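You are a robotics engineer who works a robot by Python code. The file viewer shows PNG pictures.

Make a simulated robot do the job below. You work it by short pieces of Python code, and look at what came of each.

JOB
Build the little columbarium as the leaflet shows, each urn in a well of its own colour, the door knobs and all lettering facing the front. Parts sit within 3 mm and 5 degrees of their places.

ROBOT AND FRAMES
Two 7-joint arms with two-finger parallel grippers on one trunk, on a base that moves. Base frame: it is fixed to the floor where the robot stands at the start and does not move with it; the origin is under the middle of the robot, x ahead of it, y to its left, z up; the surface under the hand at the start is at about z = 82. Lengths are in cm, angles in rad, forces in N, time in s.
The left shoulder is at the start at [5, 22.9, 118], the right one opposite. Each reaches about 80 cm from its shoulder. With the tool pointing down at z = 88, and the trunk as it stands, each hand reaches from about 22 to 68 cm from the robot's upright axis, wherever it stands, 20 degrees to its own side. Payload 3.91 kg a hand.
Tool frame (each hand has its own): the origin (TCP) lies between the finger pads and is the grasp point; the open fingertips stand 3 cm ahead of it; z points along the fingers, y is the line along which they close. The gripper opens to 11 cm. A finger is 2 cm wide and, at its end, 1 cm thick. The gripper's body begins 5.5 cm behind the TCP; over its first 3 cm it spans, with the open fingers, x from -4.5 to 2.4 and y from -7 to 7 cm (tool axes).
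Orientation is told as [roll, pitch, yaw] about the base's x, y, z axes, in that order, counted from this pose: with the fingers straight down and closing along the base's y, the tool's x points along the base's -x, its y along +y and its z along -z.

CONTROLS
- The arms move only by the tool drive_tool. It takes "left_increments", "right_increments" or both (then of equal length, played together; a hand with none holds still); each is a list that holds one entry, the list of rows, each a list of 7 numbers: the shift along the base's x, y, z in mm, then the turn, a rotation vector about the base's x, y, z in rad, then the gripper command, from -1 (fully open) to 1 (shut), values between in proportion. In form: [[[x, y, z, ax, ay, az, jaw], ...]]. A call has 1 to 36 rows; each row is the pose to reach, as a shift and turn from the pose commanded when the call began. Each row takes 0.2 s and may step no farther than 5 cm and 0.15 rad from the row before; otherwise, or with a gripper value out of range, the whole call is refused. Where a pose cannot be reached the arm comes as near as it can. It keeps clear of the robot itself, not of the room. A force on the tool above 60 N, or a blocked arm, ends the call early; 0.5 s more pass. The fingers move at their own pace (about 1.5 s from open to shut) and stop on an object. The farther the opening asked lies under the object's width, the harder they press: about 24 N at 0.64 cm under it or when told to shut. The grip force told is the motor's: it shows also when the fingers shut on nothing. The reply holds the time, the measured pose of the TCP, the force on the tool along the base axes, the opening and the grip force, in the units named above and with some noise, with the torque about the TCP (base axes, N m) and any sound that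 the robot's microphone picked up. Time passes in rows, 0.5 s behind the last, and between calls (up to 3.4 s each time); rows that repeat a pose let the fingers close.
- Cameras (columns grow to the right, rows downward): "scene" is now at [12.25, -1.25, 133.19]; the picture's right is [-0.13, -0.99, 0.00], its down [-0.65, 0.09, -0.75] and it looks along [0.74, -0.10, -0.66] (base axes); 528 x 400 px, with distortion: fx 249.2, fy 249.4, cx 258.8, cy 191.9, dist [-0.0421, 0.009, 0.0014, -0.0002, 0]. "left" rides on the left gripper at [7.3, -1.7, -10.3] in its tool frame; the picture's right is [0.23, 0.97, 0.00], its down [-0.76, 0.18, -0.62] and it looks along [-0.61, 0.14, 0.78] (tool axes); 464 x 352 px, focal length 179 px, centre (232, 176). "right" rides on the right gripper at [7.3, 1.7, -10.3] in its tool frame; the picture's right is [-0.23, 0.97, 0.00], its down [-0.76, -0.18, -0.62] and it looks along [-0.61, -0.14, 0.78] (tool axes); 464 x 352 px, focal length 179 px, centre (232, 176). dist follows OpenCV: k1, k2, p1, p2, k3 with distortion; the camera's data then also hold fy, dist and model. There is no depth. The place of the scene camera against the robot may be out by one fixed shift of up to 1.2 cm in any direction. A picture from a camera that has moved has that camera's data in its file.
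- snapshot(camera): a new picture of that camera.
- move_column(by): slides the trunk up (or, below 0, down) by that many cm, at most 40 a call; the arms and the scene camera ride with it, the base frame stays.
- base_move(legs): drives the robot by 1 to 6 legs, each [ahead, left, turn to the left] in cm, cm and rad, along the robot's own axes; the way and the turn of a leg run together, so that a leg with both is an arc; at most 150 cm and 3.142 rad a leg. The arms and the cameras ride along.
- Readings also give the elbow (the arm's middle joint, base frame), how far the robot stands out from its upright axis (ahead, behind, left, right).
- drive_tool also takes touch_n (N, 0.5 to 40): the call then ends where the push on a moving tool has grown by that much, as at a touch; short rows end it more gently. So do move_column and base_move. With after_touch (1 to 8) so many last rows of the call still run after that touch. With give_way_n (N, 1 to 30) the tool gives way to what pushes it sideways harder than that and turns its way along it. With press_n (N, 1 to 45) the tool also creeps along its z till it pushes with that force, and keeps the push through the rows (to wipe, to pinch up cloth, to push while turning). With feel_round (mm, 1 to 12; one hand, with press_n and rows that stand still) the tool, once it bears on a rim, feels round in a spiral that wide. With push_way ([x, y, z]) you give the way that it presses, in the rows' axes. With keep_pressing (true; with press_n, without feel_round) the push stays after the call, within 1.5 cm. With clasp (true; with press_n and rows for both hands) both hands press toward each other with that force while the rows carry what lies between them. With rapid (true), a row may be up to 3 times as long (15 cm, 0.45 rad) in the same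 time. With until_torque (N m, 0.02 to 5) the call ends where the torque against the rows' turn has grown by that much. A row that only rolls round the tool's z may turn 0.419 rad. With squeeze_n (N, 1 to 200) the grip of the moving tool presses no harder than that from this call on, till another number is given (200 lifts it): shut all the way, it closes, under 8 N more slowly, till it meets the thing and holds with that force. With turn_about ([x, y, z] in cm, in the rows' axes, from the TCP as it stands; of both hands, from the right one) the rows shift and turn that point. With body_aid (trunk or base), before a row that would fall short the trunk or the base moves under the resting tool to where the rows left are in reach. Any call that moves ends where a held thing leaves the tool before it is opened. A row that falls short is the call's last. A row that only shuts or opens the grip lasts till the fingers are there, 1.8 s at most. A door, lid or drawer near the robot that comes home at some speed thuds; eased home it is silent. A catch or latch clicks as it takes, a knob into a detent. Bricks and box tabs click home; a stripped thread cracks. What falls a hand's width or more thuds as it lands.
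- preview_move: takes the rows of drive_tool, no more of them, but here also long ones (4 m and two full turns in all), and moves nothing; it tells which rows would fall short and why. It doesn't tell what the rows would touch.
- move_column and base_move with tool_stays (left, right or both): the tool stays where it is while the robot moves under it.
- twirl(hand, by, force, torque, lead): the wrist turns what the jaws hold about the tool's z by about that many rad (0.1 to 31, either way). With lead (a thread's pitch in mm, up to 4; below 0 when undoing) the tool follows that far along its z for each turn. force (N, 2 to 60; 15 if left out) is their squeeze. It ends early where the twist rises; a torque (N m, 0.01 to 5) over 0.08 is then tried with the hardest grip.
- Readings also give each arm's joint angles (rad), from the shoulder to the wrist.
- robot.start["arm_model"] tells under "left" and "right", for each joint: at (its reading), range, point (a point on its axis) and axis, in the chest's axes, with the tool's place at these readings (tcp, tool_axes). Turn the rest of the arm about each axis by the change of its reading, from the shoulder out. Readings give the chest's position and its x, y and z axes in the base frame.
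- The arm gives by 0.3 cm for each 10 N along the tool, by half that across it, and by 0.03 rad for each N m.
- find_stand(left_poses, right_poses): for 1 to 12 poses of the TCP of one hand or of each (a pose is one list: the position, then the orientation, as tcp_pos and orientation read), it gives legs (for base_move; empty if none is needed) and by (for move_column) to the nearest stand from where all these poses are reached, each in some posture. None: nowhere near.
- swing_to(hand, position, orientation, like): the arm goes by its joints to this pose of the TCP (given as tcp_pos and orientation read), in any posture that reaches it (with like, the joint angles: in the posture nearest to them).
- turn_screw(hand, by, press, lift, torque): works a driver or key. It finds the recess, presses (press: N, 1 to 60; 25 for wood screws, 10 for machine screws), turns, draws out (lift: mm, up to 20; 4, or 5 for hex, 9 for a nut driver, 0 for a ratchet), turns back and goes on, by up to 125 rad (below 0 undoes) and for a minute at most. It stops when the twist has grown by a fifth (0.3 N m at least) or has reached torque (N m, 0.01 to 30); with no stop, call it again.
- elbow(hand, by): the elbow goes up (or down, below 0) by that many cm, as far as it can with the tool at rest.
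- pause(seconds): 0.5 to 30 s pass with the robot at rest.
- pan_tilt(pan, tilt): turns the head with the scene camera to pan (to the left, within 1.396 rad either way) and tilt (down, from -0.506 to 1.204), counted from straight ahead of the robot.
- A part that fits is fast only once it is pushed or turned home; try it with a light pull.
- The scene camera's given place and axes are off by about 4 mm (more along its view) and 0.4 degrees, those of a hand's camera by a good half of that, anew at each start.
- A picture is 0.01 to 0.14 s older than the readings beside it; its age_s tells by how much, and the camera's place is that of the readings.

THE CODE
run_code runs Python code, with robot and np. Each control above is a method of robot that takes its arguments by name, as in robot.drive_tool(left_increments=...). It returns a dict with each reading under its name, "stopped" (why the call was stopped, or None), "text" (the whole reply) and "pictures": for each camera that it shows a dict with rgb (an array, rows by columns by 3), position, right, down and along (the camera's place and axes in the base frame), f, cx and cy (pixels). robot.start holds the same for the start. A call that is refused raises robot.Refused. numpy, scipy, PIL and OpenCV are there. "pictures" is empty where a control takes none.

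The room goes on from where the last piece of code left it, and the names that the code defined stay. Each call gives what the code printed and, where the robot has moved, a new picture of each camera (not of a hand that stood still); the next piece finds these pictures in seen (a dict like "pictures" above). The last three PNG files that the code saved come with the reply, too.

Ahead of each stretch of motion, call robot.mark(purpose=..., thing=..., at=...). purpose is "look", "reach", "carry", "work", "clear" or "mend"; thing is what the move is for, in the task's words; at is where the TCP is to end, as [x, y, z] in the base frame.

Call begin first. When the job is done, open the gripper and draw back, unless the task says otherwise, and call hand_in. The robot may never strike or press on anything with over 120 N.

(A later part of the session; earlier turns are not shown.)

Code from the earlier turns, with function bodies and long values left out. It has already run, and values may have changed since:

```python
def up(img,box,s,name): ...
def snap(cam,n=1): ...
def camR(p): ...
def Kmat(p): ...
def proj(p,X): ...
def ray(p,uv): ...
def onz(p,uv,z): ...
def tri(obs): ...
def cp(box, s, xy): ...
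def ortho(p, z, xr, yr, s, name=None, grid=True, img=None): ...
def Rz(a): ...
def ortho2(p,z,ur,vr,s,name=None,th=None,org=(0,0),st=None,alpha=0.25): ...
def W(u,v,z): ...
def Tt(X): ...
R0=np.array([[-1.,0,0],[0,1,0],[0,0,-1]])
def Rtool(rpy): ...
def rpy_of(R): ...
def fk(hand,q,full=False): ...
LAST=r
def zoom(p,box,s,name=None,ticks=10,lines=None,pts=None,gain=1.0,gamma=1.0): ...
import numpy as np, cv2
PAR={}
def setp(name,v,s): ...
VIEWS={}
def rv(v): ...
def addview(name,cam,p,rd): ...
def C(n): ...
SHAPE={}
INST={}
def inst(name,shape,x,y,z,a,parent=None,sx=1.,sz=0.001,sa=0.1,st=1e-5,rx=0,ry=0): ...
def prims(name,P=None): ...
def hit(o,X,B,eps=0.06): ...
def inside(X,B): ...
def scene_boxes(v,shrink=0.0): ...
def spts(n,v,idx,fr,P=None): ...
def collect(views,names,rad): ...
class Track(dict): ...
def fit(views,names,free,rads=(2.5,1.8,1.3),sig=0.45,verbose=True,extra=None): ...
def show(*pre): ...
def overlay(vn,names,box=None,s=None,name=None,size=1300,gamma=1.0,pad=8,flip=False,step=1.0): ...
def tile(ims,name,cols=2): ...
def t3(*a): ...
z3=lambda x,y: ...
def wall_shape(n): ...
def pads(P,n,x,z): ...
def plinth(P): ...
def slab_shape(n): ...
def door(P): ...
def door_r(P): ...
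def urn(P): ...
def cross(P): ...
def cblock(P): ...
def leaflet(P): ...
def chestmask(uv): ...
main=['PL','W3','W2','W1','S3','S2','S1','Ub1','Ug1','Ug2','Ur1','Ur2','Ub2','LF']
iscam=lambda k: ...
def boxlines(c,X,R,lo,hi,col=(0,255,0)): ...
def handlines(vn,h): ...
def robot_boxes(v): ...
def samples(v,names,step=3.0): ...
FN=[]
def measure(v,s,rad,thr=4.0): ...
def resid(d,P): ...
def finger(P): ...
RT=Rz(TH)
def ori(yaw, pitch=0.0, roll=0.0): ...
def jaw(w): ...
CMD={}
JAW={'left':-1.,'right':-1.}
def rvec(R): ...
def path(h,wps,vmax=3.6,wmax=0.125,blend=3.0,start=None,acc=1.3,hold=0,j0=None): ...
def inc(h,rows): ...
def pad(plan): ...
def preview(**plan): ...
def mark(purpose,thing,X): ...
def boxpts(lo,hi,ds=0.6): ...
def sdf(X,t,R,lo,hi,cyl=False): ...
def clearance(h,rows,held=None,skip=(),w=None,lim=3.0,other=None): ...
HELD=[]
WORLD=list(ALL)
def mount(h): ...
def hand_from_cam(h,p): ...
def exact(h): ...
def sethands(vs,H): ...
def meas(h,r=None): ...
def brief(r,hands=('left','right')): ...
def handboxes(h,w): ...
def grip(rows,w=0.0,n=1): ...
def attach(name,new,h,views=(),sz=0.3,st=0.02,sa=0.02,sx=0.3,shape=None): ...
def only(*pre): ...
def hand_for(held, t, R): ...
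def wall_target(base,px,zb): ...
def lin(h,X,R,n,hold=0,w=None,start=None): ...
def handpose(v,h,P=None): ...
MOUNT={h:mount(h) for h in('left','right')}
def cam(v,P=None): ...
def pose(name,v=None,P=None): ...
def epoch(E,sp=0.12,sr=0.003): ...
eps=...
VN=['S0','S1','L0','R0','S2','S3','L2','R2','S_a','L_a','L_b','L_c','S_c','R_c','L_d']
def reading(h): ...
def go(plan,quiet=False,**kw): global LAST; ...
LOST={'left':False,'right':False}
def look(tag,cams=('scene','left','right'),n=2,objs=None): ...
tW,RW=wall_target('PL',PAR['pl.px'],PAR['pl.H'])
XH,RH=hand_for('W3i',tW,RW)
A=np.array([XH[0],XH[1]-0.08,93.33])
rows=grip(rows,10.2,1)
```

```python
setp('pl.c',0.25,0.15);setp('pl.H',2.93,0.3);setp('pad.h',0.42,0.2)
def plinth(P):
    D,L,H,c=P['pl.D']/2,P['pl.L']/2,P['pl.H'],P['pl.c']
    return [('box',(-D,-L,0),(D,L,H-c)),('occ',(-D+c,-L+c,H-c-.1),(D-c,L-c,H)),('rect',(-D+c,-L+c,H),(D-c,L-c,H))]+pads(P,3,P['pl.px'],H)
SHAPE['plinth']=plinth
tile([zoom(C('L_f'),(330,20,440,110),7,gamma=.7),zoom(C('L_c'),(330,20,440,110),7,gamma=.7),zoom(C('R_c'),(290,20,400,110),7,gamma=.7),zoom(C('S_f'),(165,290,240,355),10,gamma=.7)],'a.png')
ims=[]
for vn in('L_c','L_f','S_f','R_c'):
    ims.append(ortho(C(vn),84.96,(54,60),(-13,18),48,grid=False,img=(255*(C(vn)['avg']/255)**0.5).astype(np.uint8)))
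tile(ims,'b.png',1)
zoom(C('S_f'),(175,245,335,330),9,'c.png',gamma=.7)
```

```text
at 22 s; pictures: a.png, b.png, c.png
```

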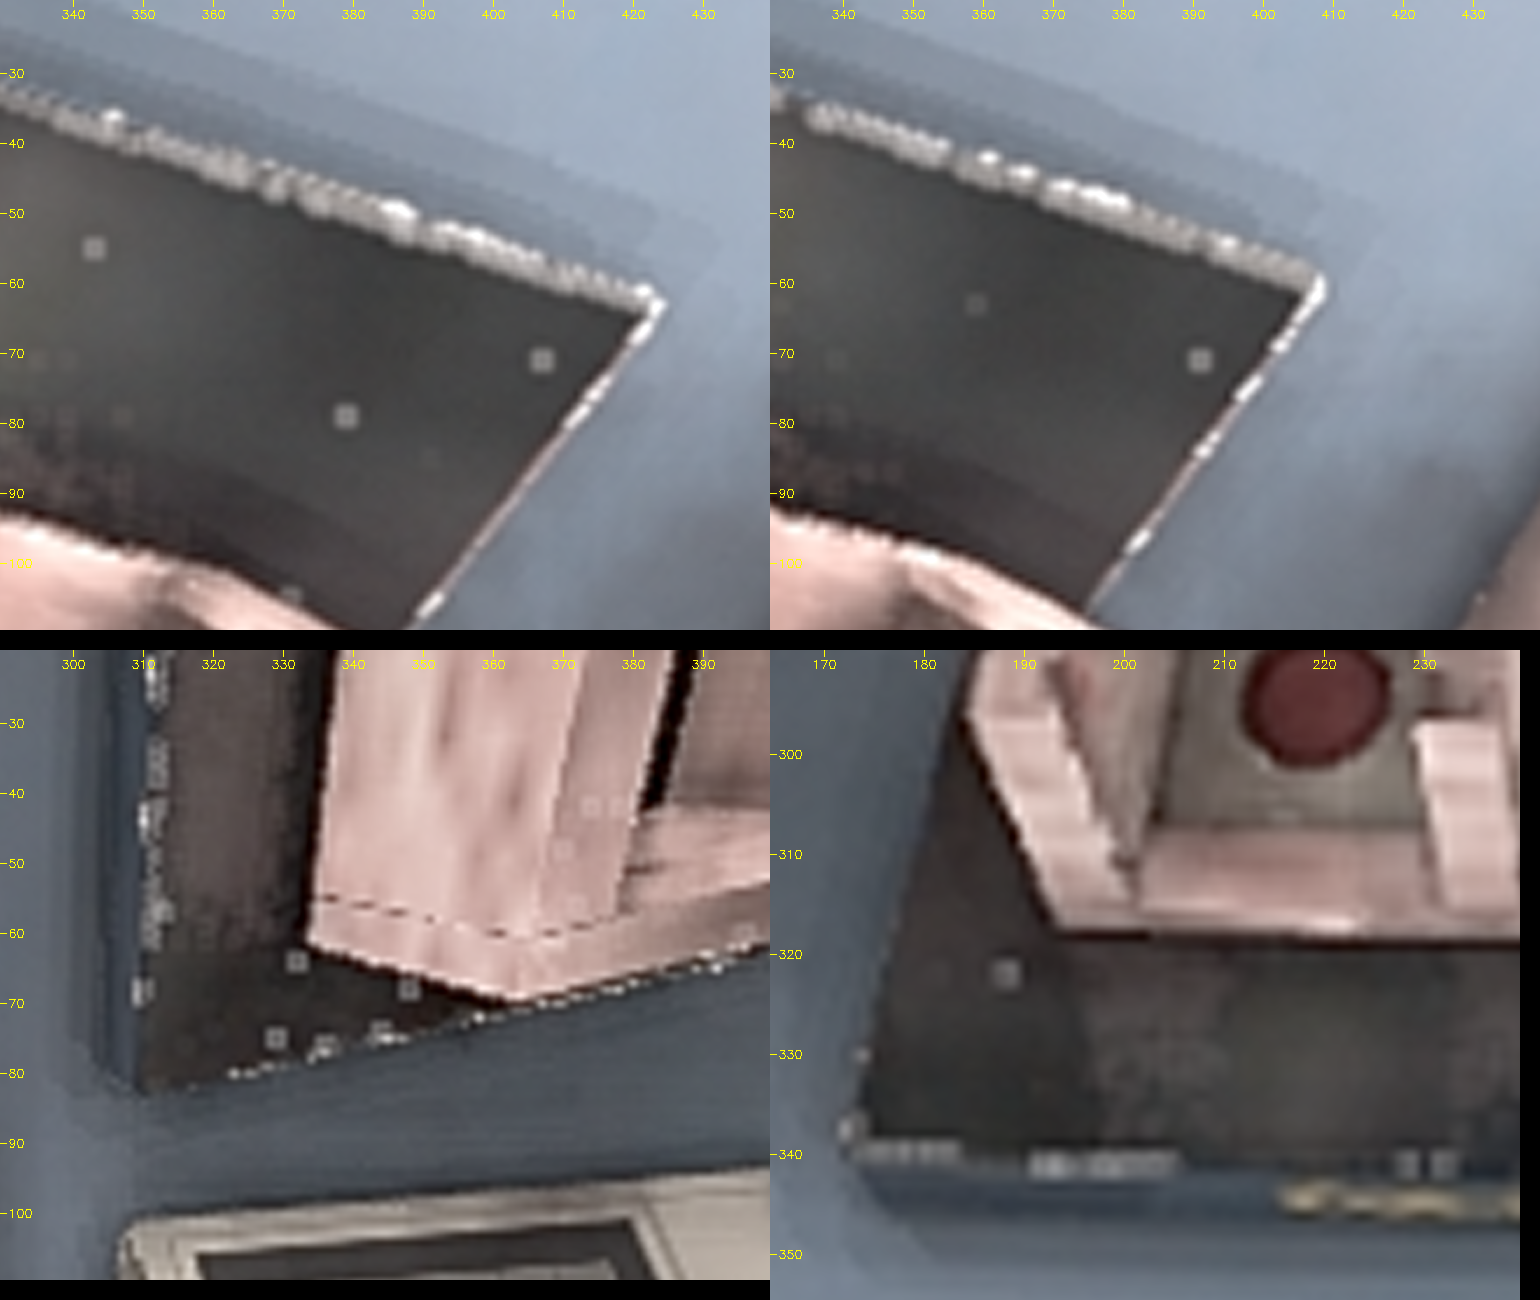

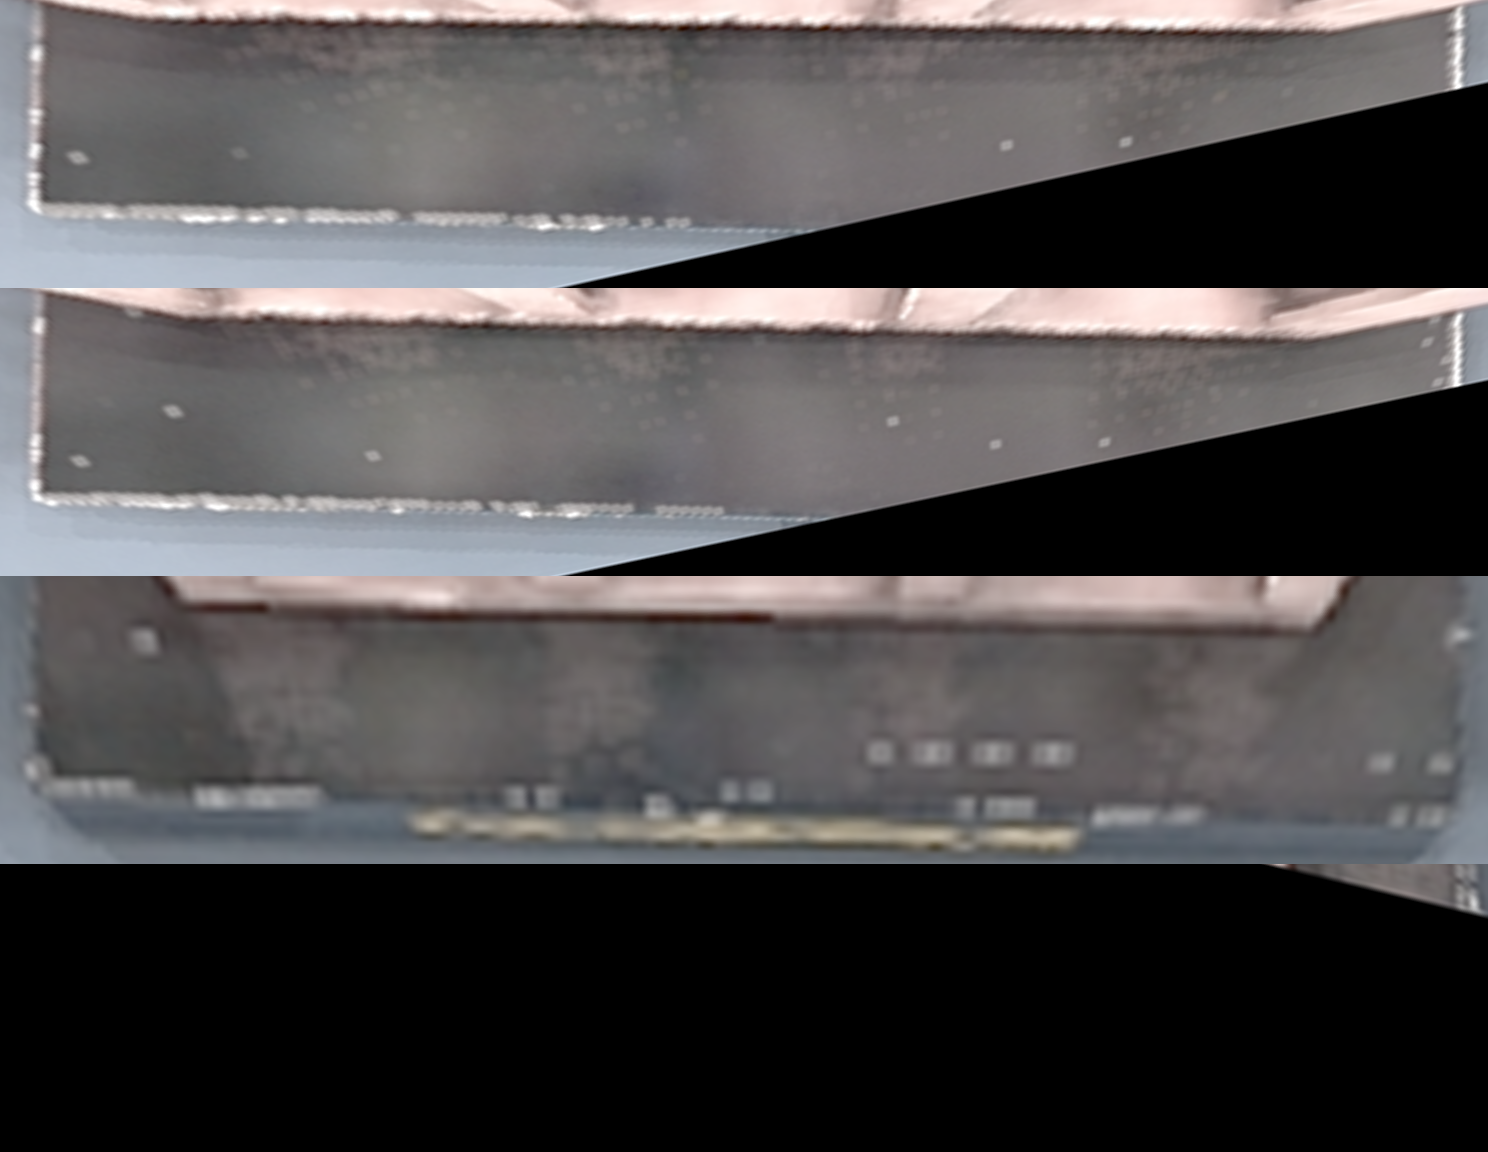

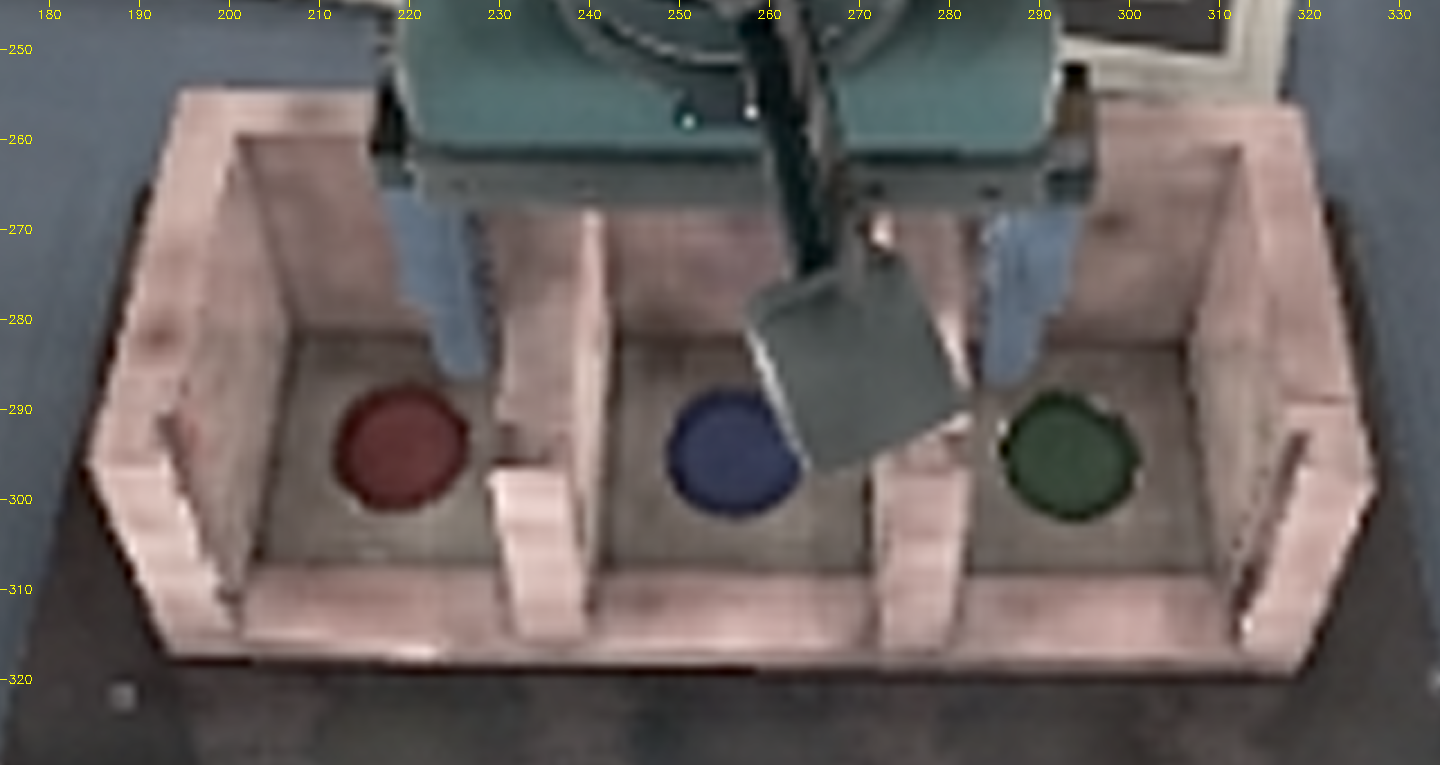

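```python
setp('pl.H',2.8,0.4);setp('pl.pt',3.32,0.2);setp('pad.h',0.5,0.2)
def plinth(P):
    D,L,H=P['pl.D']/2,P['pl.L']/2,P['pl.H'];B=[('box',(-D,-L,0),(D,L,H))]
    w,d,r,p,x,zt=P['pad.w'],P['pad.d'],P['pad.r'],P['w.p'],P['pl.px'],P['pl.pt']
    for c in(-p,0,p): B+=[('occ',(x-d/2,c-w/2,H-.5),(x+d/2,c+w/2,zt)),('rect',(x-d/2,c-w/2,zt),(x+d/2,c+w/2,zt)),('circ',(x-r,c-r,zt),(x+r,c+r,zt))]
    return B
SHAPE['plinth']=plinth
t,R=pose('PL');an=np.linspace(0,2*np.pi,60);ims=[]
for vn,cy,box in(('L_f',-7.39,(130,78,170,124)),('L_d',-7.39,(130,74,170,120)),('R2',-7.39,(345,0,385,46))):
    L=[]
    for dz,col in((0,(255,255,0)),(0.3,(255,0,0)),(0.6,(0,255,255))):
        Q=t+np.c_[PAR['pl.px']+1.558*np.cos(an),cy+1.558*np.sin(an),3.314-dz+0*an]@R.T;L.append((proj(C(vn),Q),col))
    ims+=[zoom(C(vn),box,13,gamma=0.6,lines=L)]
for vn,box in(('L_f',(130,78,170,124)),('L_d',(130,74,170,120)),('R2',(345,0,385,46))): ims+=[zoom(C(vn),box,13,gamma=0.6)]
tile(ims,'a.png',3)
# plinth edges, per view: height at which each edge's picture fits the present outline
VN=['S0','S1','L0','R0','S2','S3','L2','R2','S_a','L_c','S_c','R_c','L_d','L_f']
D=collect(VN,['PL'],2.0)
for vn,n,s in D:
    k=s['idx']==0;r=resid((vn,n,s),PAR)
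    for e in np.unique(s['eid'][k]):
        m=k&(s['eid']==e)
        if m.sum()>8:
            o=PAR['pl.H'];PAR['pl.H']+=0.1;dr=(resid((vn,n,s),PAR)-r)[m].mean()/0.1;PAR['pl.H']=o
            print(vn,'edge',np.round(s['fr'][m].mean(0),1),'n',m.sum(),'res quartiles',np.round(np.percentile(r[m],[15,50,85]),2),'px per cm of height %.1f'%dr)
```

```text
S0 edge [0.5 0.  1. ] n 17 res quartiles [-0.11  0.21  0.34] px per cm of height 1.0
S0 edge [0.5 1.  1. ] n 17 res quartiles [-0.27 -0.11  0.03] px per cm of height -1.2
S0 edge [0.  0.5 0. ] n 34 res quartiles [-0.31 -0.14  0.05] px per cm of height 0.0
S0 edge [0.  0.5 1. ] n 30 res quartiles [-0.53  0.61  1.71] px per cm of height 2.6
S0 edge [1.  0.5 1. ] n 34 res quartiles [0.1  0.41 0.76] px per cm of height 2.5
S1 edge [0.5 0.  1. ] n 17 res quartiles [0.07 0.15 0.29] px per cm of height 1.1
S1 edge [0.5 1.  1. ] n 17 res quartiles [-0.26 -0.11  0.06] px per cm of height -1.2
S1 edge [0.  0.5 0. ] n 34 res quartiles [-0.26 -0.16 -0.02] px per cm of height 0.0
S1 edge [0.  0.5 1. ] n 32 res quartiles [-0.68  0.46  0.99] px per cm of height 2.8
S1 edge [1.  0.5 1. ] n 34 res quartiles [-0.08  0.32  0.66] px per cm of height 2.9
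L0 edge [0.5 0.  1. ] n 17 res quartiles [0.19 0.34 0.55] px per cm of height 3.4
L0 edge [0.5 1.  1. ] n 17 res quartiles [-0.18  0.06  0.28] px per cm of height -0.2
L0 edge [0.  0.5 0. ] n 34 res quartiles [-1.59 -0.67  1.32] px per cm of height 0.0
L0 edge [0.  0.5 1. ] n 32 res quartiles [-0.4   1.17  1.5 ] px per cm of height 1.8
L0 edge [1.  0.6 1. ] n 18 res quartiles [-0.2  -0.12  0.46] px per cm of height 2.3
R0 edge [0.5 0.  0. ] n 17 res quartiles [-0.65  1.01  1.5 ] px per cm of height 0.0
R0 edge [0.5 0.  1. ] n 17 res quartiles [-1.   -0.75 -0.49] px per cm of height -0.9
R0 edge [0.4 1.  1. ] n 12 res quartiles [-0.49 -0.26 -0.18] px per cm of height -3.8
R0 edge [0.  0.6 0. ] n 25 res quartiles [-1.47 -0.38  0.1 ] px per cm of height 0.0
R0 edge [0.  0.6 1. ] n 22 res quartiles [-0.45 -0.11  1.33] px per cm of height 2.1
R0 edge [1.  0.1 1. ] n 10 res quartiles [-0.45  0.15  0.56] px per cm of height 2.5
S2 edge [0.6 0.  1. ] n 16 res quartiles [-0.1   0.23  0.5 ] px per cm of height 1.4
S2 edge [0.5 1.  1. ] n 23 res quartiles [-0.31 -0.15  0.02] px per cm of height -1.6
S2 edge [0.  0.8 1. ] n 14 res quartiles [-0.58 -0.06  0.75] px per cm of height 1.8
S2 edge [1.  0.5 1. ] n 45 res quartiles [-0.27 -0.04  0.53] px per cm of height 2.5
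S3 edge [0.5 0.  1. ] n 21 res quartiles [-0.2   0.35  0.71] px per cm of height 1.4
S3 edge [0.5 1.  1. ] n 22 res quartiles [-0.37 -0.1   0.05] px per cm of height -1.6
S3 edge [0.  0.5 0. ] n 44 res quartiles [-1.49 -0.22  0.96] px per cm of height 0.0
S3 edge [0.  0.5 1. ] n 44 res quartiles [0.02 0.88 1.55] px per cm of height 1.9
S3 edge [1.  0.5 1. ] n 44 res quartiles [-0.17  0.27  0.65] px per cm of height 2.5
L2 edge [0.7 1.  1. ] n 11 res quartiles [-0.5  -0.12  0.62] px per cm of height -0.9
L2 edge [1.  0.5 1. ] n 38 res quartiles [-1.04 -0.15  0.17] px per cm of height 0.5
R2 edge [0.6 0.  0. ] n 14 res quartiles [-0.6   0.65  1.19] px per cm of height 0.0
R2 edge [0.7 0.  1. ] n 13 res quartiles [-1.21 -0.26  0.32] px per cm of height -2.1
R2 edge [1.  0.4 1. ] n 29 res quartiles [-0.63  0.13  0.44] px per cm of height 1.6
S_a edge [0.5 0.  1. ] n 21 res quartiles [-0.48  0.08  0.32] px per cm of height 1.4
S_a edge [0.5 1.  1. ] n 22 res quartiles [-0.26 -0.1   0.02] px per cm of height -1.6
S_a edge [0.  0.5 0. ] n 44 res quartiles [-1.41 -0.27  1.24] px per cm of height 0.0
S_a edge [0.  0.5 1. ] n 44 res quartiles [-0.48  0.46  1.7 ] px per cm of height 1.9
S_a edge [1.  0.5 1. ] n 43 res quartiles [-0.08  0.27  0.68] px per cm of height 2.5
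L_c edge [0.2 1.  1. ] n 12 res quartiles [-0.68 -0.56 -0.5 ] px per cm of height -7.0
L_c edge [0.  0.7 1. ] n 40 res quartiles [-1.31 -0.27 -0.01] px per cm of height -1.8
S_c edge [0.5 0.  1. ] n 22 res quartiles [0.03 0.4  0.59] px per cm of height 1.4
S_c edge [0.3 1.  1. ] n 13 res quartiles [-0.52 -0.12  0.09] px per cm of height -1.7
S_c edge [0.  0.5 0. ] n 44 res quartiles [-1.49 -0.23  1.01] px per cm of height 0.0
S_c edge [0.  0.5 1. ] n 44 res quartiles [0.08 0.89 1.39] px per cm of height 1.9
R_c edge [0.6 0.  0. ] n 13 res quartiles [-0.48 -0.14  1.09] px per cm of height 0.0
R_c edge [0.7 0.  1. ] n 13 res quartiles [-0.85 -0.45 -0.24] px per cm of height -2.1
R_c edge [1.  0.4 1. ] n 27 res quartiles [-0.48  0.39  1.18] px per cm of height 1.6
L_d edge [0.2 1.  1. ] n 13 res quartiles [-0.7  -0.6  -0.35] px per cm of height -7.5
L_d edge [0.  0.7 1. ] n 39 res quartiles [-1.56 -0.51 -0.07] px per cm of height -1.8
L_f edge [0.2 1.  1. ] n 13 res quartiles [-0.86 -0.67 -0.47] px per cm of height -8.1
L_f edge [0.  0.7 1. ] n 42 res quartiles [-1.3  -0.28 -0.  ] px per cm of height -1.8
at 22 s; pictures: a.png
```

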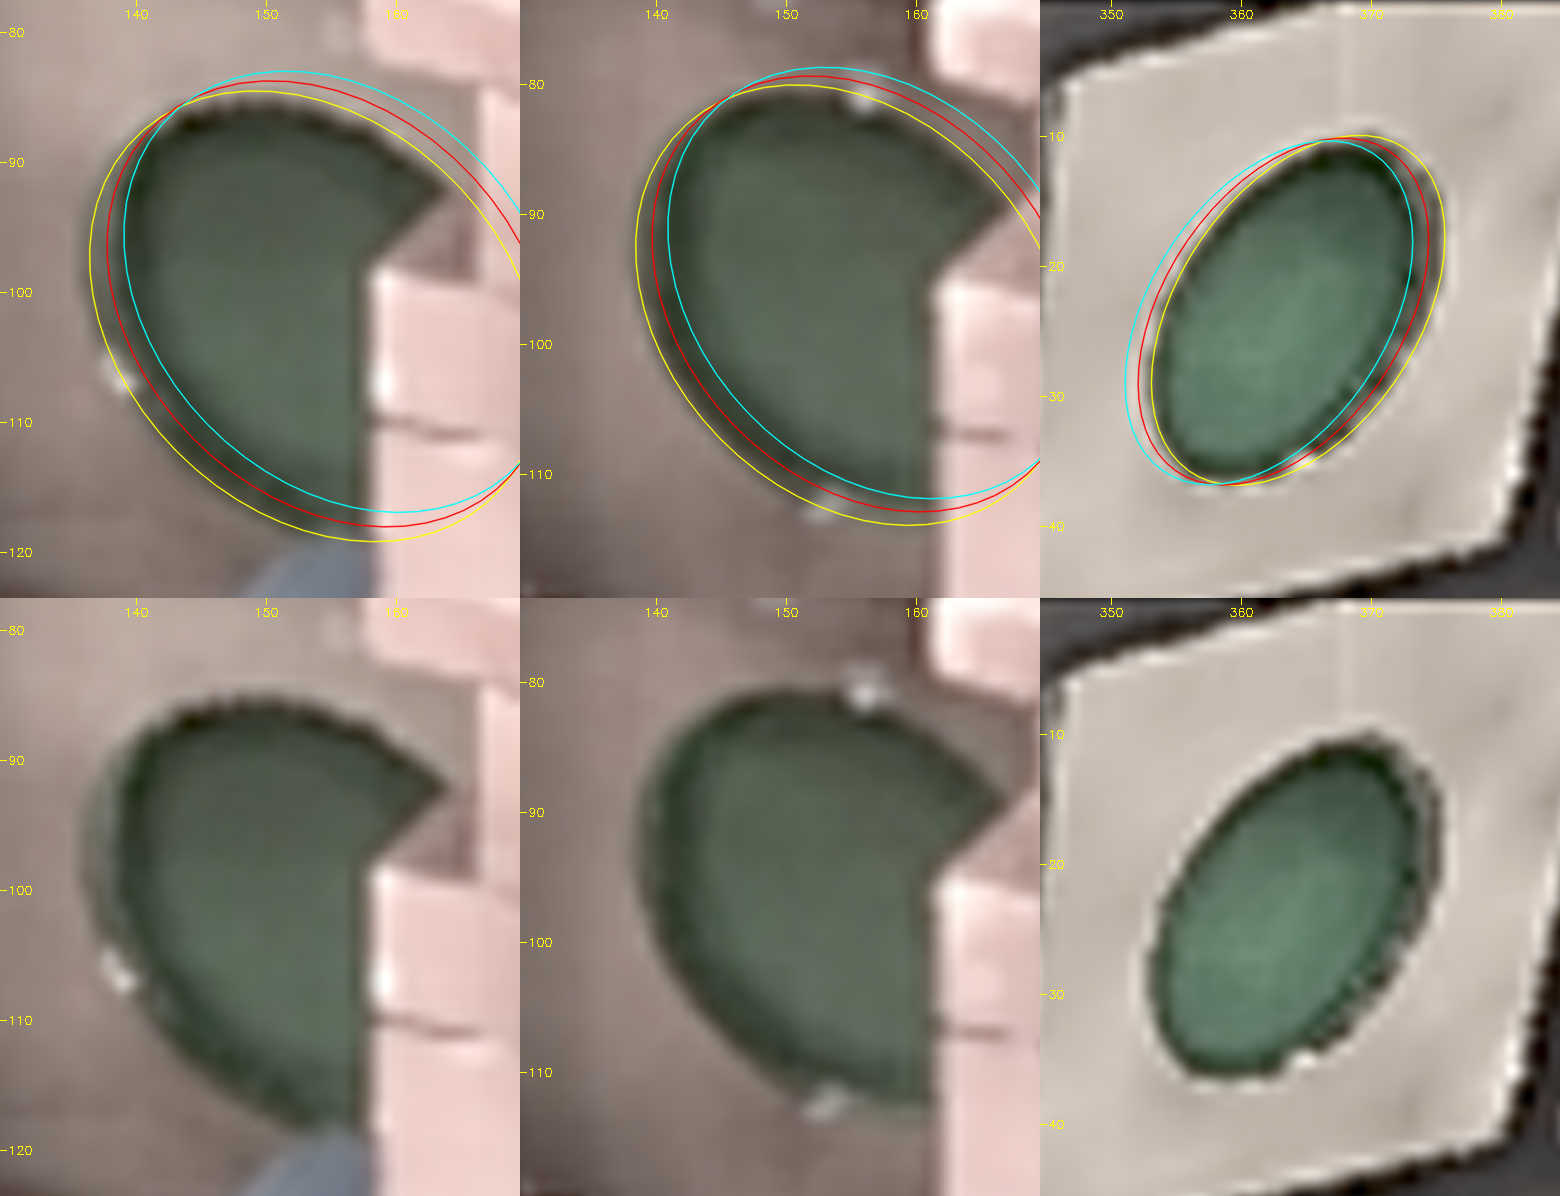

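```python
setp('pl.H',2.72,0.2);setp('pad.h',0.55,0.1)
def wedge(P):
    B=[]
    for i in range(13):
        z0=i*2.0;z1=z0+2.1;B.append(('occ',(-0.4+z0*0.577,-21.1,z0),(19-z0*0.145,21.1,z1)))
    return B
SHAPE['wedge']=wedge;inst('LW','wedge',PAR['LF.x'],PAR['LF.y'],0,PAR['LF.a'],'table',sx=1e-4,sa=1e-6);WORLD.append('LW')
_look=look
def look(tag,cams=('scene','left','right'),n=2,objs=None):
    return _look(tag,cams,n,objs or [o for o in WORLD+HELD if o!='LW'])
def urn_grasp(name,yaw,pitch,ov=0.68,xc=None):
    t,_=pose(name);R=ori(yaw,pitch);xc=(0.4*pitch/0.45 if xc is None else xc)
    return t+[0,0,PAR['urn.H']-ov]-R@np.array([xc,0,3.0]),R
show('Ur2','Ub2','Ur1','Ug1','Ug2','Ub1','urn')
X0=CMD['left'][0]
for yaw,pt in((0.5,0.42),(0.5,0.47),(0.35,0.45),(0.7,0.47)):
    G,RG=urn_grasp('Ur2',yaw,pt)
    rows=path('left',[(X0+[0,0,7.5],None),([70,27,104],ori(0.3,0.15),7),(G+[-5,-2,8],RG,5),(G+[-1.3,-0.5,3.2],RG,5)])
    print(yaw,pt,G);clearance('left',rows);preview(left=rows+lin('left',G,RG,2,start=rows[-1][:2]))
Xr=CMD['right'][0]
for yaw,pt in((0,0.22),(0,0.28),(-0.2,0.28),(0.2,0.28)):
    G,RG=urn_grasp('Ub2',yaw,pt)
    rows=path('right',[([84,-28,104],ori(yaw,pt*.8),6),(G+[-2,-1.5,7],RG,5),(G,RG,5)])
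    print(yaw,pt,G);clearance('right',rows);preview(right=rows)
```

```text
Ur2 x=96.098(0.078) y=48.294(0.079)
Ub2 x=96.232(0.070) y=-20.954(0.056)
Ur1 x=83.004(0.060) y=48.656(0.070)
Ug1 x=67.888(0.049) y=36.096(0.055)
Ug2 x=69.212(0.056) y=46.703(0.066)
Ub1 x=67.118(0.046) y=26.754(0.049)
urn r0=1.521(0.009) r1=1.538(0.024) r2=1.660(0.014) r3=1.712(0.012) r4=1.748(0.012) r5=1.792(0.012) r6=1.718(0.012) r7=1.588(0.013) H=6.353(0.013) lr=1.430(0.005) lh=0.905(0.013)
0.5 0.42 [95.324 47.871 90.599]
clearance left 22 rows: [(('tip', 'W3p'), (0.71, 0)), (('finger', 'W3p'), (0.71, 0)), (('tip', 'Ur2'), (2.75, 21))]
preview: every row is in reach
0.5 0.47 [95.233 47.821 90.571]
clearance left 22 rows: [(('tip', 'W3p'), (0.71, 0)), (('finger', 'W3p'), (0.71, 0)), (('tip', 'Ur2'), (2.73, 21))]
preview: every row is in reach
0.35 0.45 [95.211 47.97  90.583]
clearance left 22 rows: [(('tip', 'W3p'), (0.71, 0)), (('finger', 'W3p'), (0.71, 0)), (('tip', 'Ur2'), (2.82, 21))]
preview: every row is in reach
0.7 0.47 [95.344 47.659 90.571]
clearance left 22 rows: [(('tip', 'W3p'), (0.71, 0)), (('finger', 'W3p'), (0.71, 0)), (('tip', 'Ur2'), (2.59, 21))]
preview: every row is in reach
0 0.22 [ 95.768 -20.954  90.678]
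clearance right 14 rows: [(('body', 'LW'), (-0.16, 11)), (('tip', 'Ub2'), (0.95, 12)), (('body', 'LF'), (1.57, 9)), (('wrist', 'LW'), (1.76, 13)), (('wrist', 'LF'), (1.91, 13)), (('finger', 'Ub2'), (2.21, 13)), (('cam', 'LW'), (2.25, 13)), (('cam', 'LF'), (2.84, 13)), (('finger', 'LW'), (2.89, 13))]
preview: right hand would fall short: row 9, 10, 11, 12, 13, 14 (row 9: joint 1, 2 at its end (1 is at the shoulder); short by 3.4 cm and 0.017 rad; another posture of the arm reaches the last pose; with body_aid the robot looks for a place from which the rows are in reach)
0 0.28 [ 95.642 -20.954  90.659]
clearance right 14 rows: [(('body', 'LW'), (-0.52, 13)), (('tip', 'Ub2'), (0.95, 12)), (('body', 'LF'), (1.57, 9)), (('wrist', 'LW'), (1.76, 13)), (('wrist', 'LF'), (1.92, 13)), (('finger', 'Ub2'), (2.19, 13)), (('cam', 'LW'), (2.28, 13)), (('finger', 'LW'), (2.63, 13)), (('cam', 'LF'), (2.87, 13))]
preview: right hand would fall short: row 9, 10, 11, 12, 13, 14 (row 9: joint 1, 2 at its end (1 is at the shoulder); short by 2.4 cm and 0.0 rad; another posture of the arm reaches the last pose; with body_aid the robot looks for a place from which the rows are in reach)
-0.2 0.28 [ 95.654 -20.837  90.659]
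clearance right 14 rows: [(('body', 'LW'), (0.11, 10)), (('wrist', 'LF'), (0.41, 13)), (('wrist', 'LW'), (0.46, 13)), (('body', 'LF'), (0.7, 9)), (('cam', 'LF'), (0.74, 13)), (('cam', 'LW'), (0.79, 13)), (('tip', 'Ub2'), (0.92, 12)), (('finger', 'Ub2'), (2.19, 13)), (('finger', 'LW'), (2.79, 12))]
preview: right hand would fall short: row 9, 10, 11, 12, 13, 14 (row 9: joint 1, 2 at its end (1 is at the shoulder); short by 3.0 cm and 0.017 rad; another posture of the arm reaches the last pose; with body_aid the robot looks for a place from which the rows are in reach)
0.2 0.28 [ 95.654 -21.071  90.659]
clearance right 14 rows: [(('body', 'LW'), (-0.03, 13)), (('tip', 'Ub2'), (0.98, 12)), (('body', 'LF'), (2.0, 9)), (('finger', 'Ub2'), (2.19, 13)), (('wrist', 'LW'), (2.64, 13)), (('finger', 'LW'), (2.81, 13))]
preview: right hand would fall short: row 9, 10, 11, 12, 13, 14 (row 9: joint 1, 2 at its end (1 is at the shoulder); short by 2.1 cm and 0.0 rad; another posture of the arm reaches the last pose; with body_aid the robot looks for a place from which the rows are in reach)
at 22 s; pictures: scene
```

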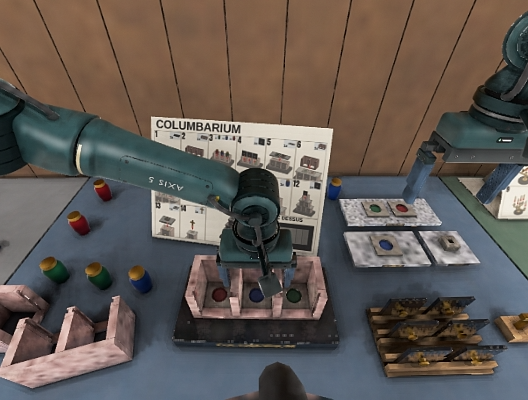

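```python
G,RG=urn_grasp('Ur2',0.45,0.40)
rows=path('left',[(X0+[0,0,7.5],None),([70,27,104],ori(0.3,0.15),7),(G+[-5,-2,8],RG,4.6),(G+[-0.6,-0.3,2.6],RG,4.6)])
clearance('left',rows);r=preview(left=rows+lin('left',G,RG,2,start=rows[-1][:2]))
if 'every row' in r['text']:
    mark('reach','red urn',G)
    go({'left':rows})
    look('g',('left','scene'))
    fit(['L_g','S_g'],['Ur2','Ur1','Ug1','Ug2','Ub1','W1','W2','PL','W3p']+FN,only('hlg','S_g','Ur2','Ur1'),rads=(3,2,1.4));show('hlg','Ur2','Ur1')
    print(handpose(VIEWS['L_g'],'left')[0],CMD['left'][0])
    overlay('L_g',WORLD+FN,(120,0,340,220),5.5,'a.png',step=2)
```

```text
clearance left 22 rows: [(('tip', 'W3p'), (0.71, 0)), (('finger', 'W3p'), (0.71, 0)), (('tip', 'Ur2'), (2.03, 21))]
preview: every row is in reach
left rows 22 reads [94.658 47.702 93.216] rpy [-0.002 -0.399  0.449] minus last row [-0.083, 0.074, 0.007] [-0.0024, 0.0003, -0.002]
  t=27.2 stopped=None chest z=118.1
  left F=[ 0.3 -0.4  0.6] M=[0.02 0.02 0.01] w=4.55 gf=0.1 q=[1.54, 0.62, -1.92, 0.56, -1.44, 0.99, -2.7] elbow=[ 59.  40. 117.]
  left joints allow a turn about the tool's z of: [0.175, -5.76]
n 1640 median |r| 0.19 px
hlg dp0=-0.185(0.041) dr0=-0.0019(0.0025) dp1=0.0349(0.0447) dr1=0.0010(0.0024) dp2=0.0084(0.0374) dr2=0.0006(0.0026)
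Ur2 x=96.106(0.047) y=48.355(0.045)
Ur1 x=83.001(0.038) y=48.698(0.043)
[94.515 47.7   93.221] [94.741 47.628 93.209]
at 27 s; pictures: scene, left, a.png
```

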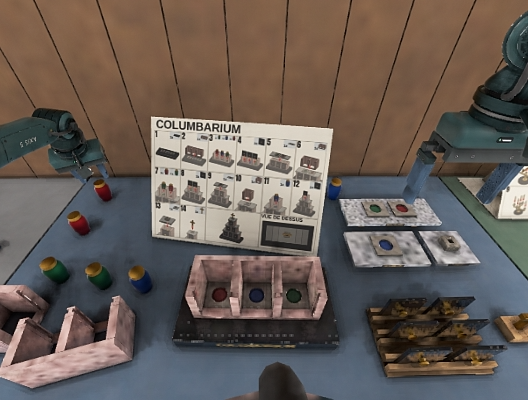

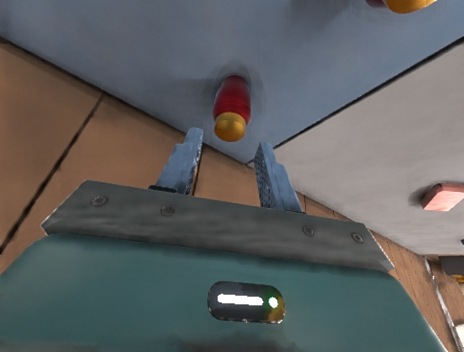

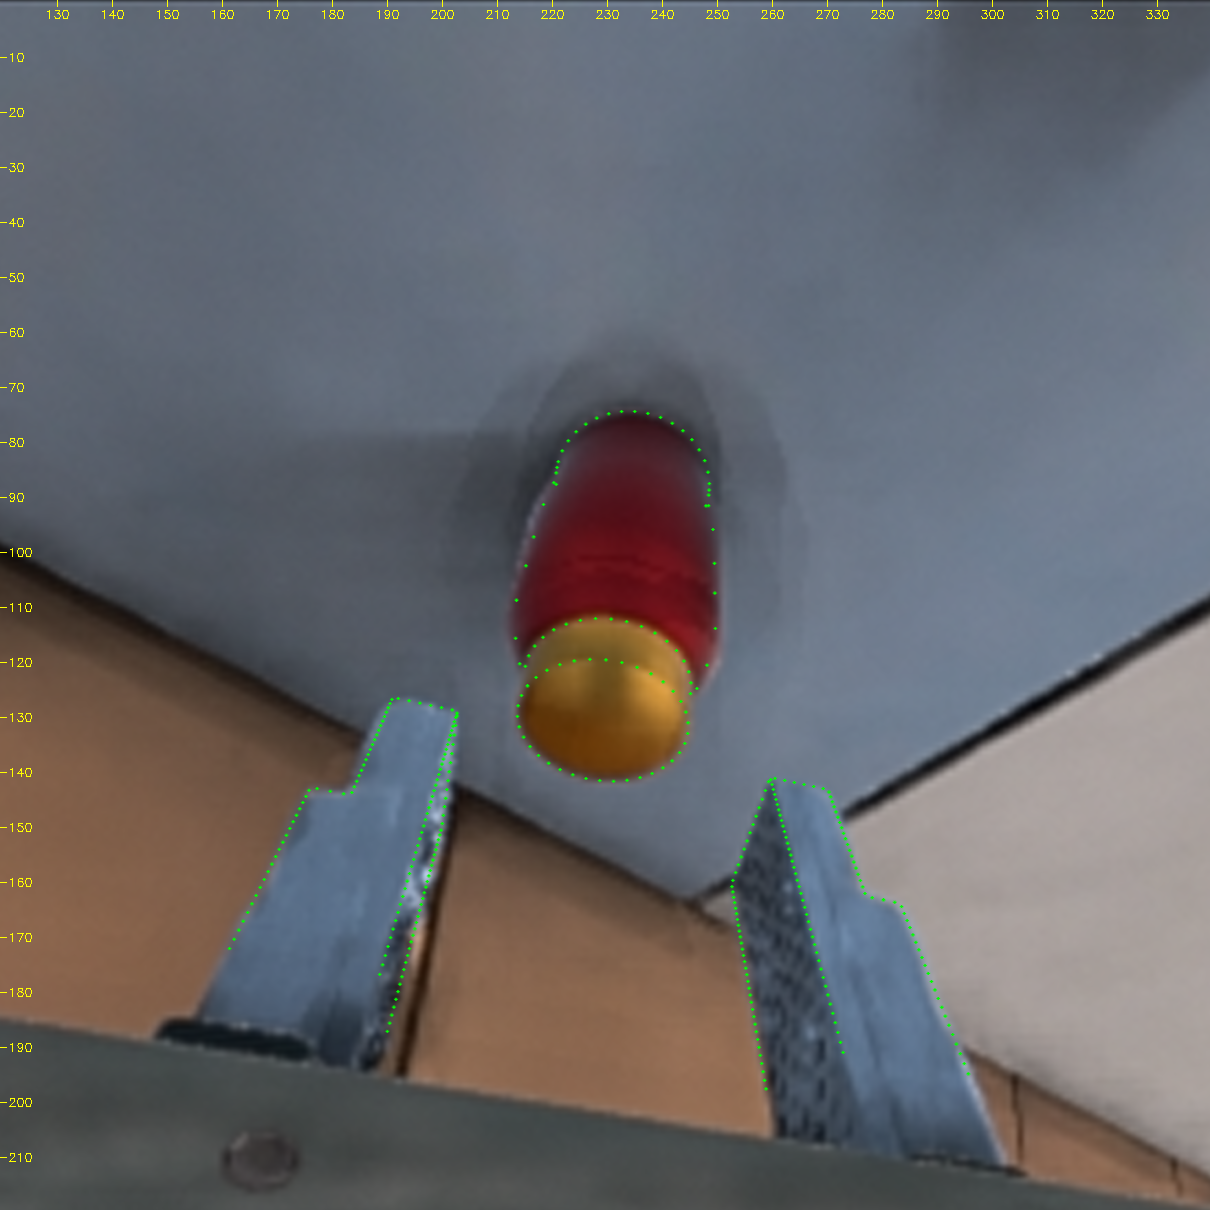

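```python
def offs(h,vn): 
    X,R,_=handpose(VIEWS[vn],h);return CMD[h][0]-X,rvec(CMD[h][1]@R.T)
def aim(h,vn,X,R,k=0.8,kr=0.5):
    d,r=offs(h,vn);return X+k*d,rv(kr*r)@R
G,RG=urn_grasp('Ur2',0.45,0.40,ov=0.72);Gc,Rc=aim('left','L_g',G,RG)
rows=path('left',[(Gc,Rc,4.0)],vmax=1.2,acc=0.8)
mark('reach','red urn',G)
go({'left':grip(rows,0,2)})
look('h',('left',))
def attach(name,new,h,vn,sz=0.3,st=0.02,sa=0.02,sx=0.3,shape=None):
    X,R,_=handpose(VIEWS[vn],h);Rh=R@R0;t,Ro=pose(name);tl=Rh.T@(t-X);Rl=Rh.T@Ro
    if INST[name]['shape']=='urn': # no turn about its own axis matters
        z=Rl[:,2];a=0;ax=np.cross([0,0,1],z);r=ax/max(np.linalg.norm(ax),1e-9)*np.arccos(np.clip(z[2],-1,1));sa=1e-6
    else:
        a=np.arctan2(Rl[1,0],Rl[0,0]);r=rvec(Rz(-a)@Rl);a+=r[2]
    inst(new,shape or INST[name]['shape'],*tl,a,parent=h,sx=sx,sz=sz,sa=sa,st=st,rx=r[0],ry=r[1])
    WORLD.remove(name);HELD.append(new);VIEWS[vn]['objs'].pop(name,None);VIEWS[vn]['objs'][new]=1.0
attach('Ur2','Ur2h','left','L_h')
fit(['L_h'],['Ur2h'],only('Ur2h'),rads=(3,2,1.4));show('Ur2h');print(pose('Ur2h',VIEWS['L_h']))
overlay('L_h',HELD+FN,(160,60,300,210),8,'a.png',step=2)
```

```text
left rows 6 reads [95.489 47.962 90.513] rpy [-0.003 -0.399  0.45 ] minus last row [-0.04, 0.031, -0.047] [-0.0047, 0.0005, -0.0019]
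  t=29.1 stopped=None chest z=118.1
  left F=[-0.2 -0.4  0.2] M=[ 0.01  0.   -0.03] w=2.77 gf=24.1 q=[1.44, 0.48, -1.85, 0.28, -1.37, 0.98, -2.87] elbow=[ 61.  36. 113.]
  left joints allow a turn about the tool's z of: [0.175, -5.76]
n 51 median |r| 0.10 px
Ur2h x=-2.488(0.021) y=0.0775(0.0197) z=-8.205(0.051) rx=0.0136(0.0050) ry=0.394(0.005)
(array([96.292, 48.397, 82.01 ]), array([[ 0.9  , -0.437,  0.   ],
       [ 0.437,  0.9  , -0.013],
       [ 0.005,  0.012,  1.   ]]))
at 29 s; pictures: scene, left, a.png
```

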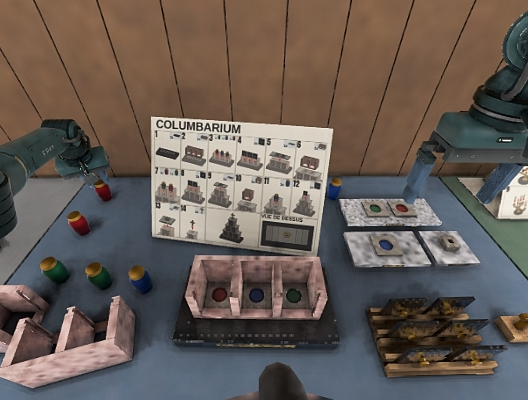

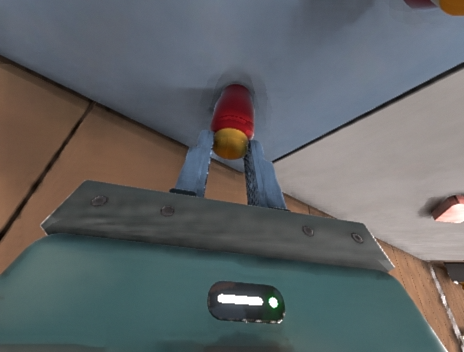

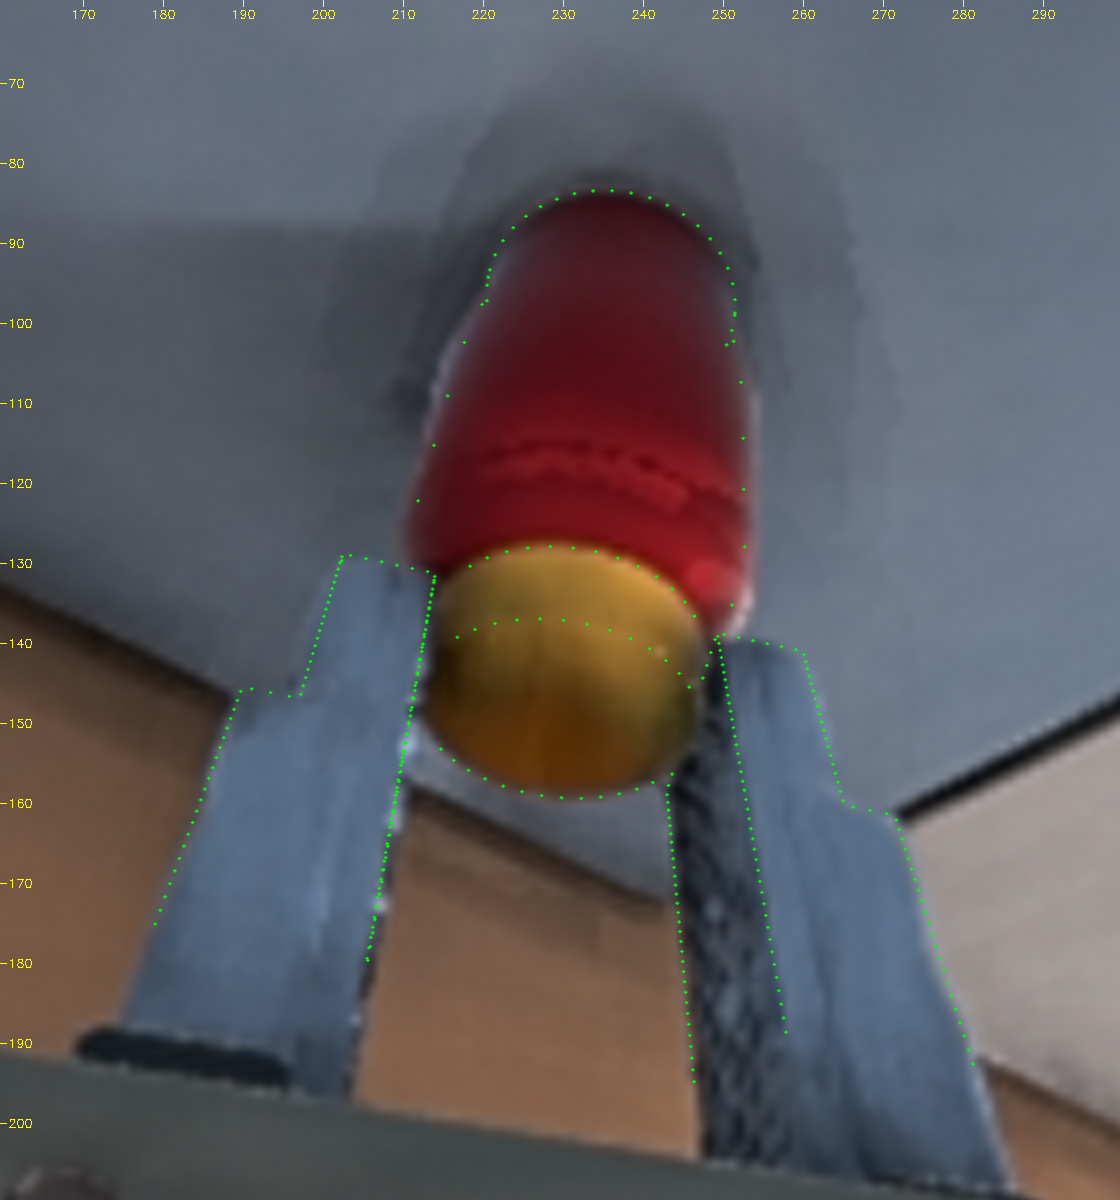

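```python
def urn_target(held,yaw,base_pt):
    # hand pose with the urn upright at base_pt and the closing axis at the given yaw
    tl,Rl=pose(held,dict(hands={INST[held]['parent']:(np.zeros(3),R0,0)}))
    Rh=Rl.T; y=Rh@np.array([0,1.,0]); Rh=Rz(yaw-(np.arctan2(y[1],y[0])-np.pi/2))@Rh
    return np.array(base_pt)-Rh@tl,Rh@R0
def well(base,i,n,px,z):
    t,R=pose(base);return t+R@np.array([px,-(i-(n-1)/2)*PAR['w.p'],z])
aP=PAR['PL.a']
WR=well('PL',0,3,PAR['pl.px'],2.8);XH,RH=urn_target('Ur2h',aP,WR);print(WR,XH,rpy_of(RH))
X0,Rs=CMD['left']
rows=path('left',[(X0+[-1.5,-0.5,7],None),([76,41,101.5],ori(0.35,0.4)),(XH+[1,12,12],RH),(XH+[0,0,11],RH),(XH+[0,0,1.5],RH)],vmax=3.4,acc=1.1,blend=3)
clearance('left',rows,'Ur2h',w=2.8);r=preview(left=rows)
if 'every row' in r['text']:
    mark('carry','red urn',XH)
    go({'left':rows})
    look('i',('left','scene'))
    fit(['L_i','S_i'],['PL','W3p','Ur2h']+FN,only('hli','S_i','Ur2h'),rads=(3,2,1.4));show('hli','Ur2h')
    print(pose('Ur2h',VIEWS['L_i']),WR,offs('left','L_i'))
    overlay('L_i',WORLD+HELD,(120,20,400,220),5,'a.png',step=2)
    overlay('S_i',WORLD+HELD,(160,200,340,340),7,'b.png',step=2)
```

```text
[63.819  9.707 84.834] [62.965  9.761 93.365] [-0.014 -0.394 -0.017]
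clearance left 25 rows: [(('held', 'table'), (0.47, 0)), (('tip', 'W3p'), (0.55, 24)), (('finger', 'W3p'), (0.73, 24)), (('held', 'PL'), (0.98, 24)), (('held', 'W3p'), (1.13, 23))]
preview: every row is in reach
left rows 25 reads [62.913  9.656 95.08 ] rpy [-0.018 -0.397 -0.017] minus last row [-0.053, -0.105, 0.215] [-0.0036, -0.0023, -0.0014]
  t=34.5 stopped=None chest z=118.1
  left F=[-0.7  0.9 -0.9] M=[-0.03 -0.02  0.03] w=2.77 gf=23.5 q=[1.84, 0.5, -2.05, 2.33, -2.05, 1.25, -1.22] elbow=[ 60.  38. 125.]
  left joints allow a turn about the tool's z of: [2.094, -4.712]
n 1498 median |r| 0.19 px
hli dp0=-0.131(0.005) dr0=-0.0024(0.0005) dp1=0.0294(0.0037) dr1=0.0012(0.0006) dp2=0.0164(0.0049) dr2=0.0023(0.0004)
Ur2h x=-2.463(0.019) y=0.0661(0.0162) z=-8.202(0.050) rx=0.0116(0.0039) ry=0.390(0.005)
(array([63.686,  9.633, 86.471]), array([[ 1.   ,  0.019, -0.004],
       [-0.018,  1.   ,  0.007],
       [ 0.004, -0.007,  1.   ]])) [63.819  9.707 84.834] (array([ 0.158,  0.023, -0.124]), array([ 0.005,  0.   , -0.001]))
at 35 s; pictures: scene, left, a.png, b.png
```

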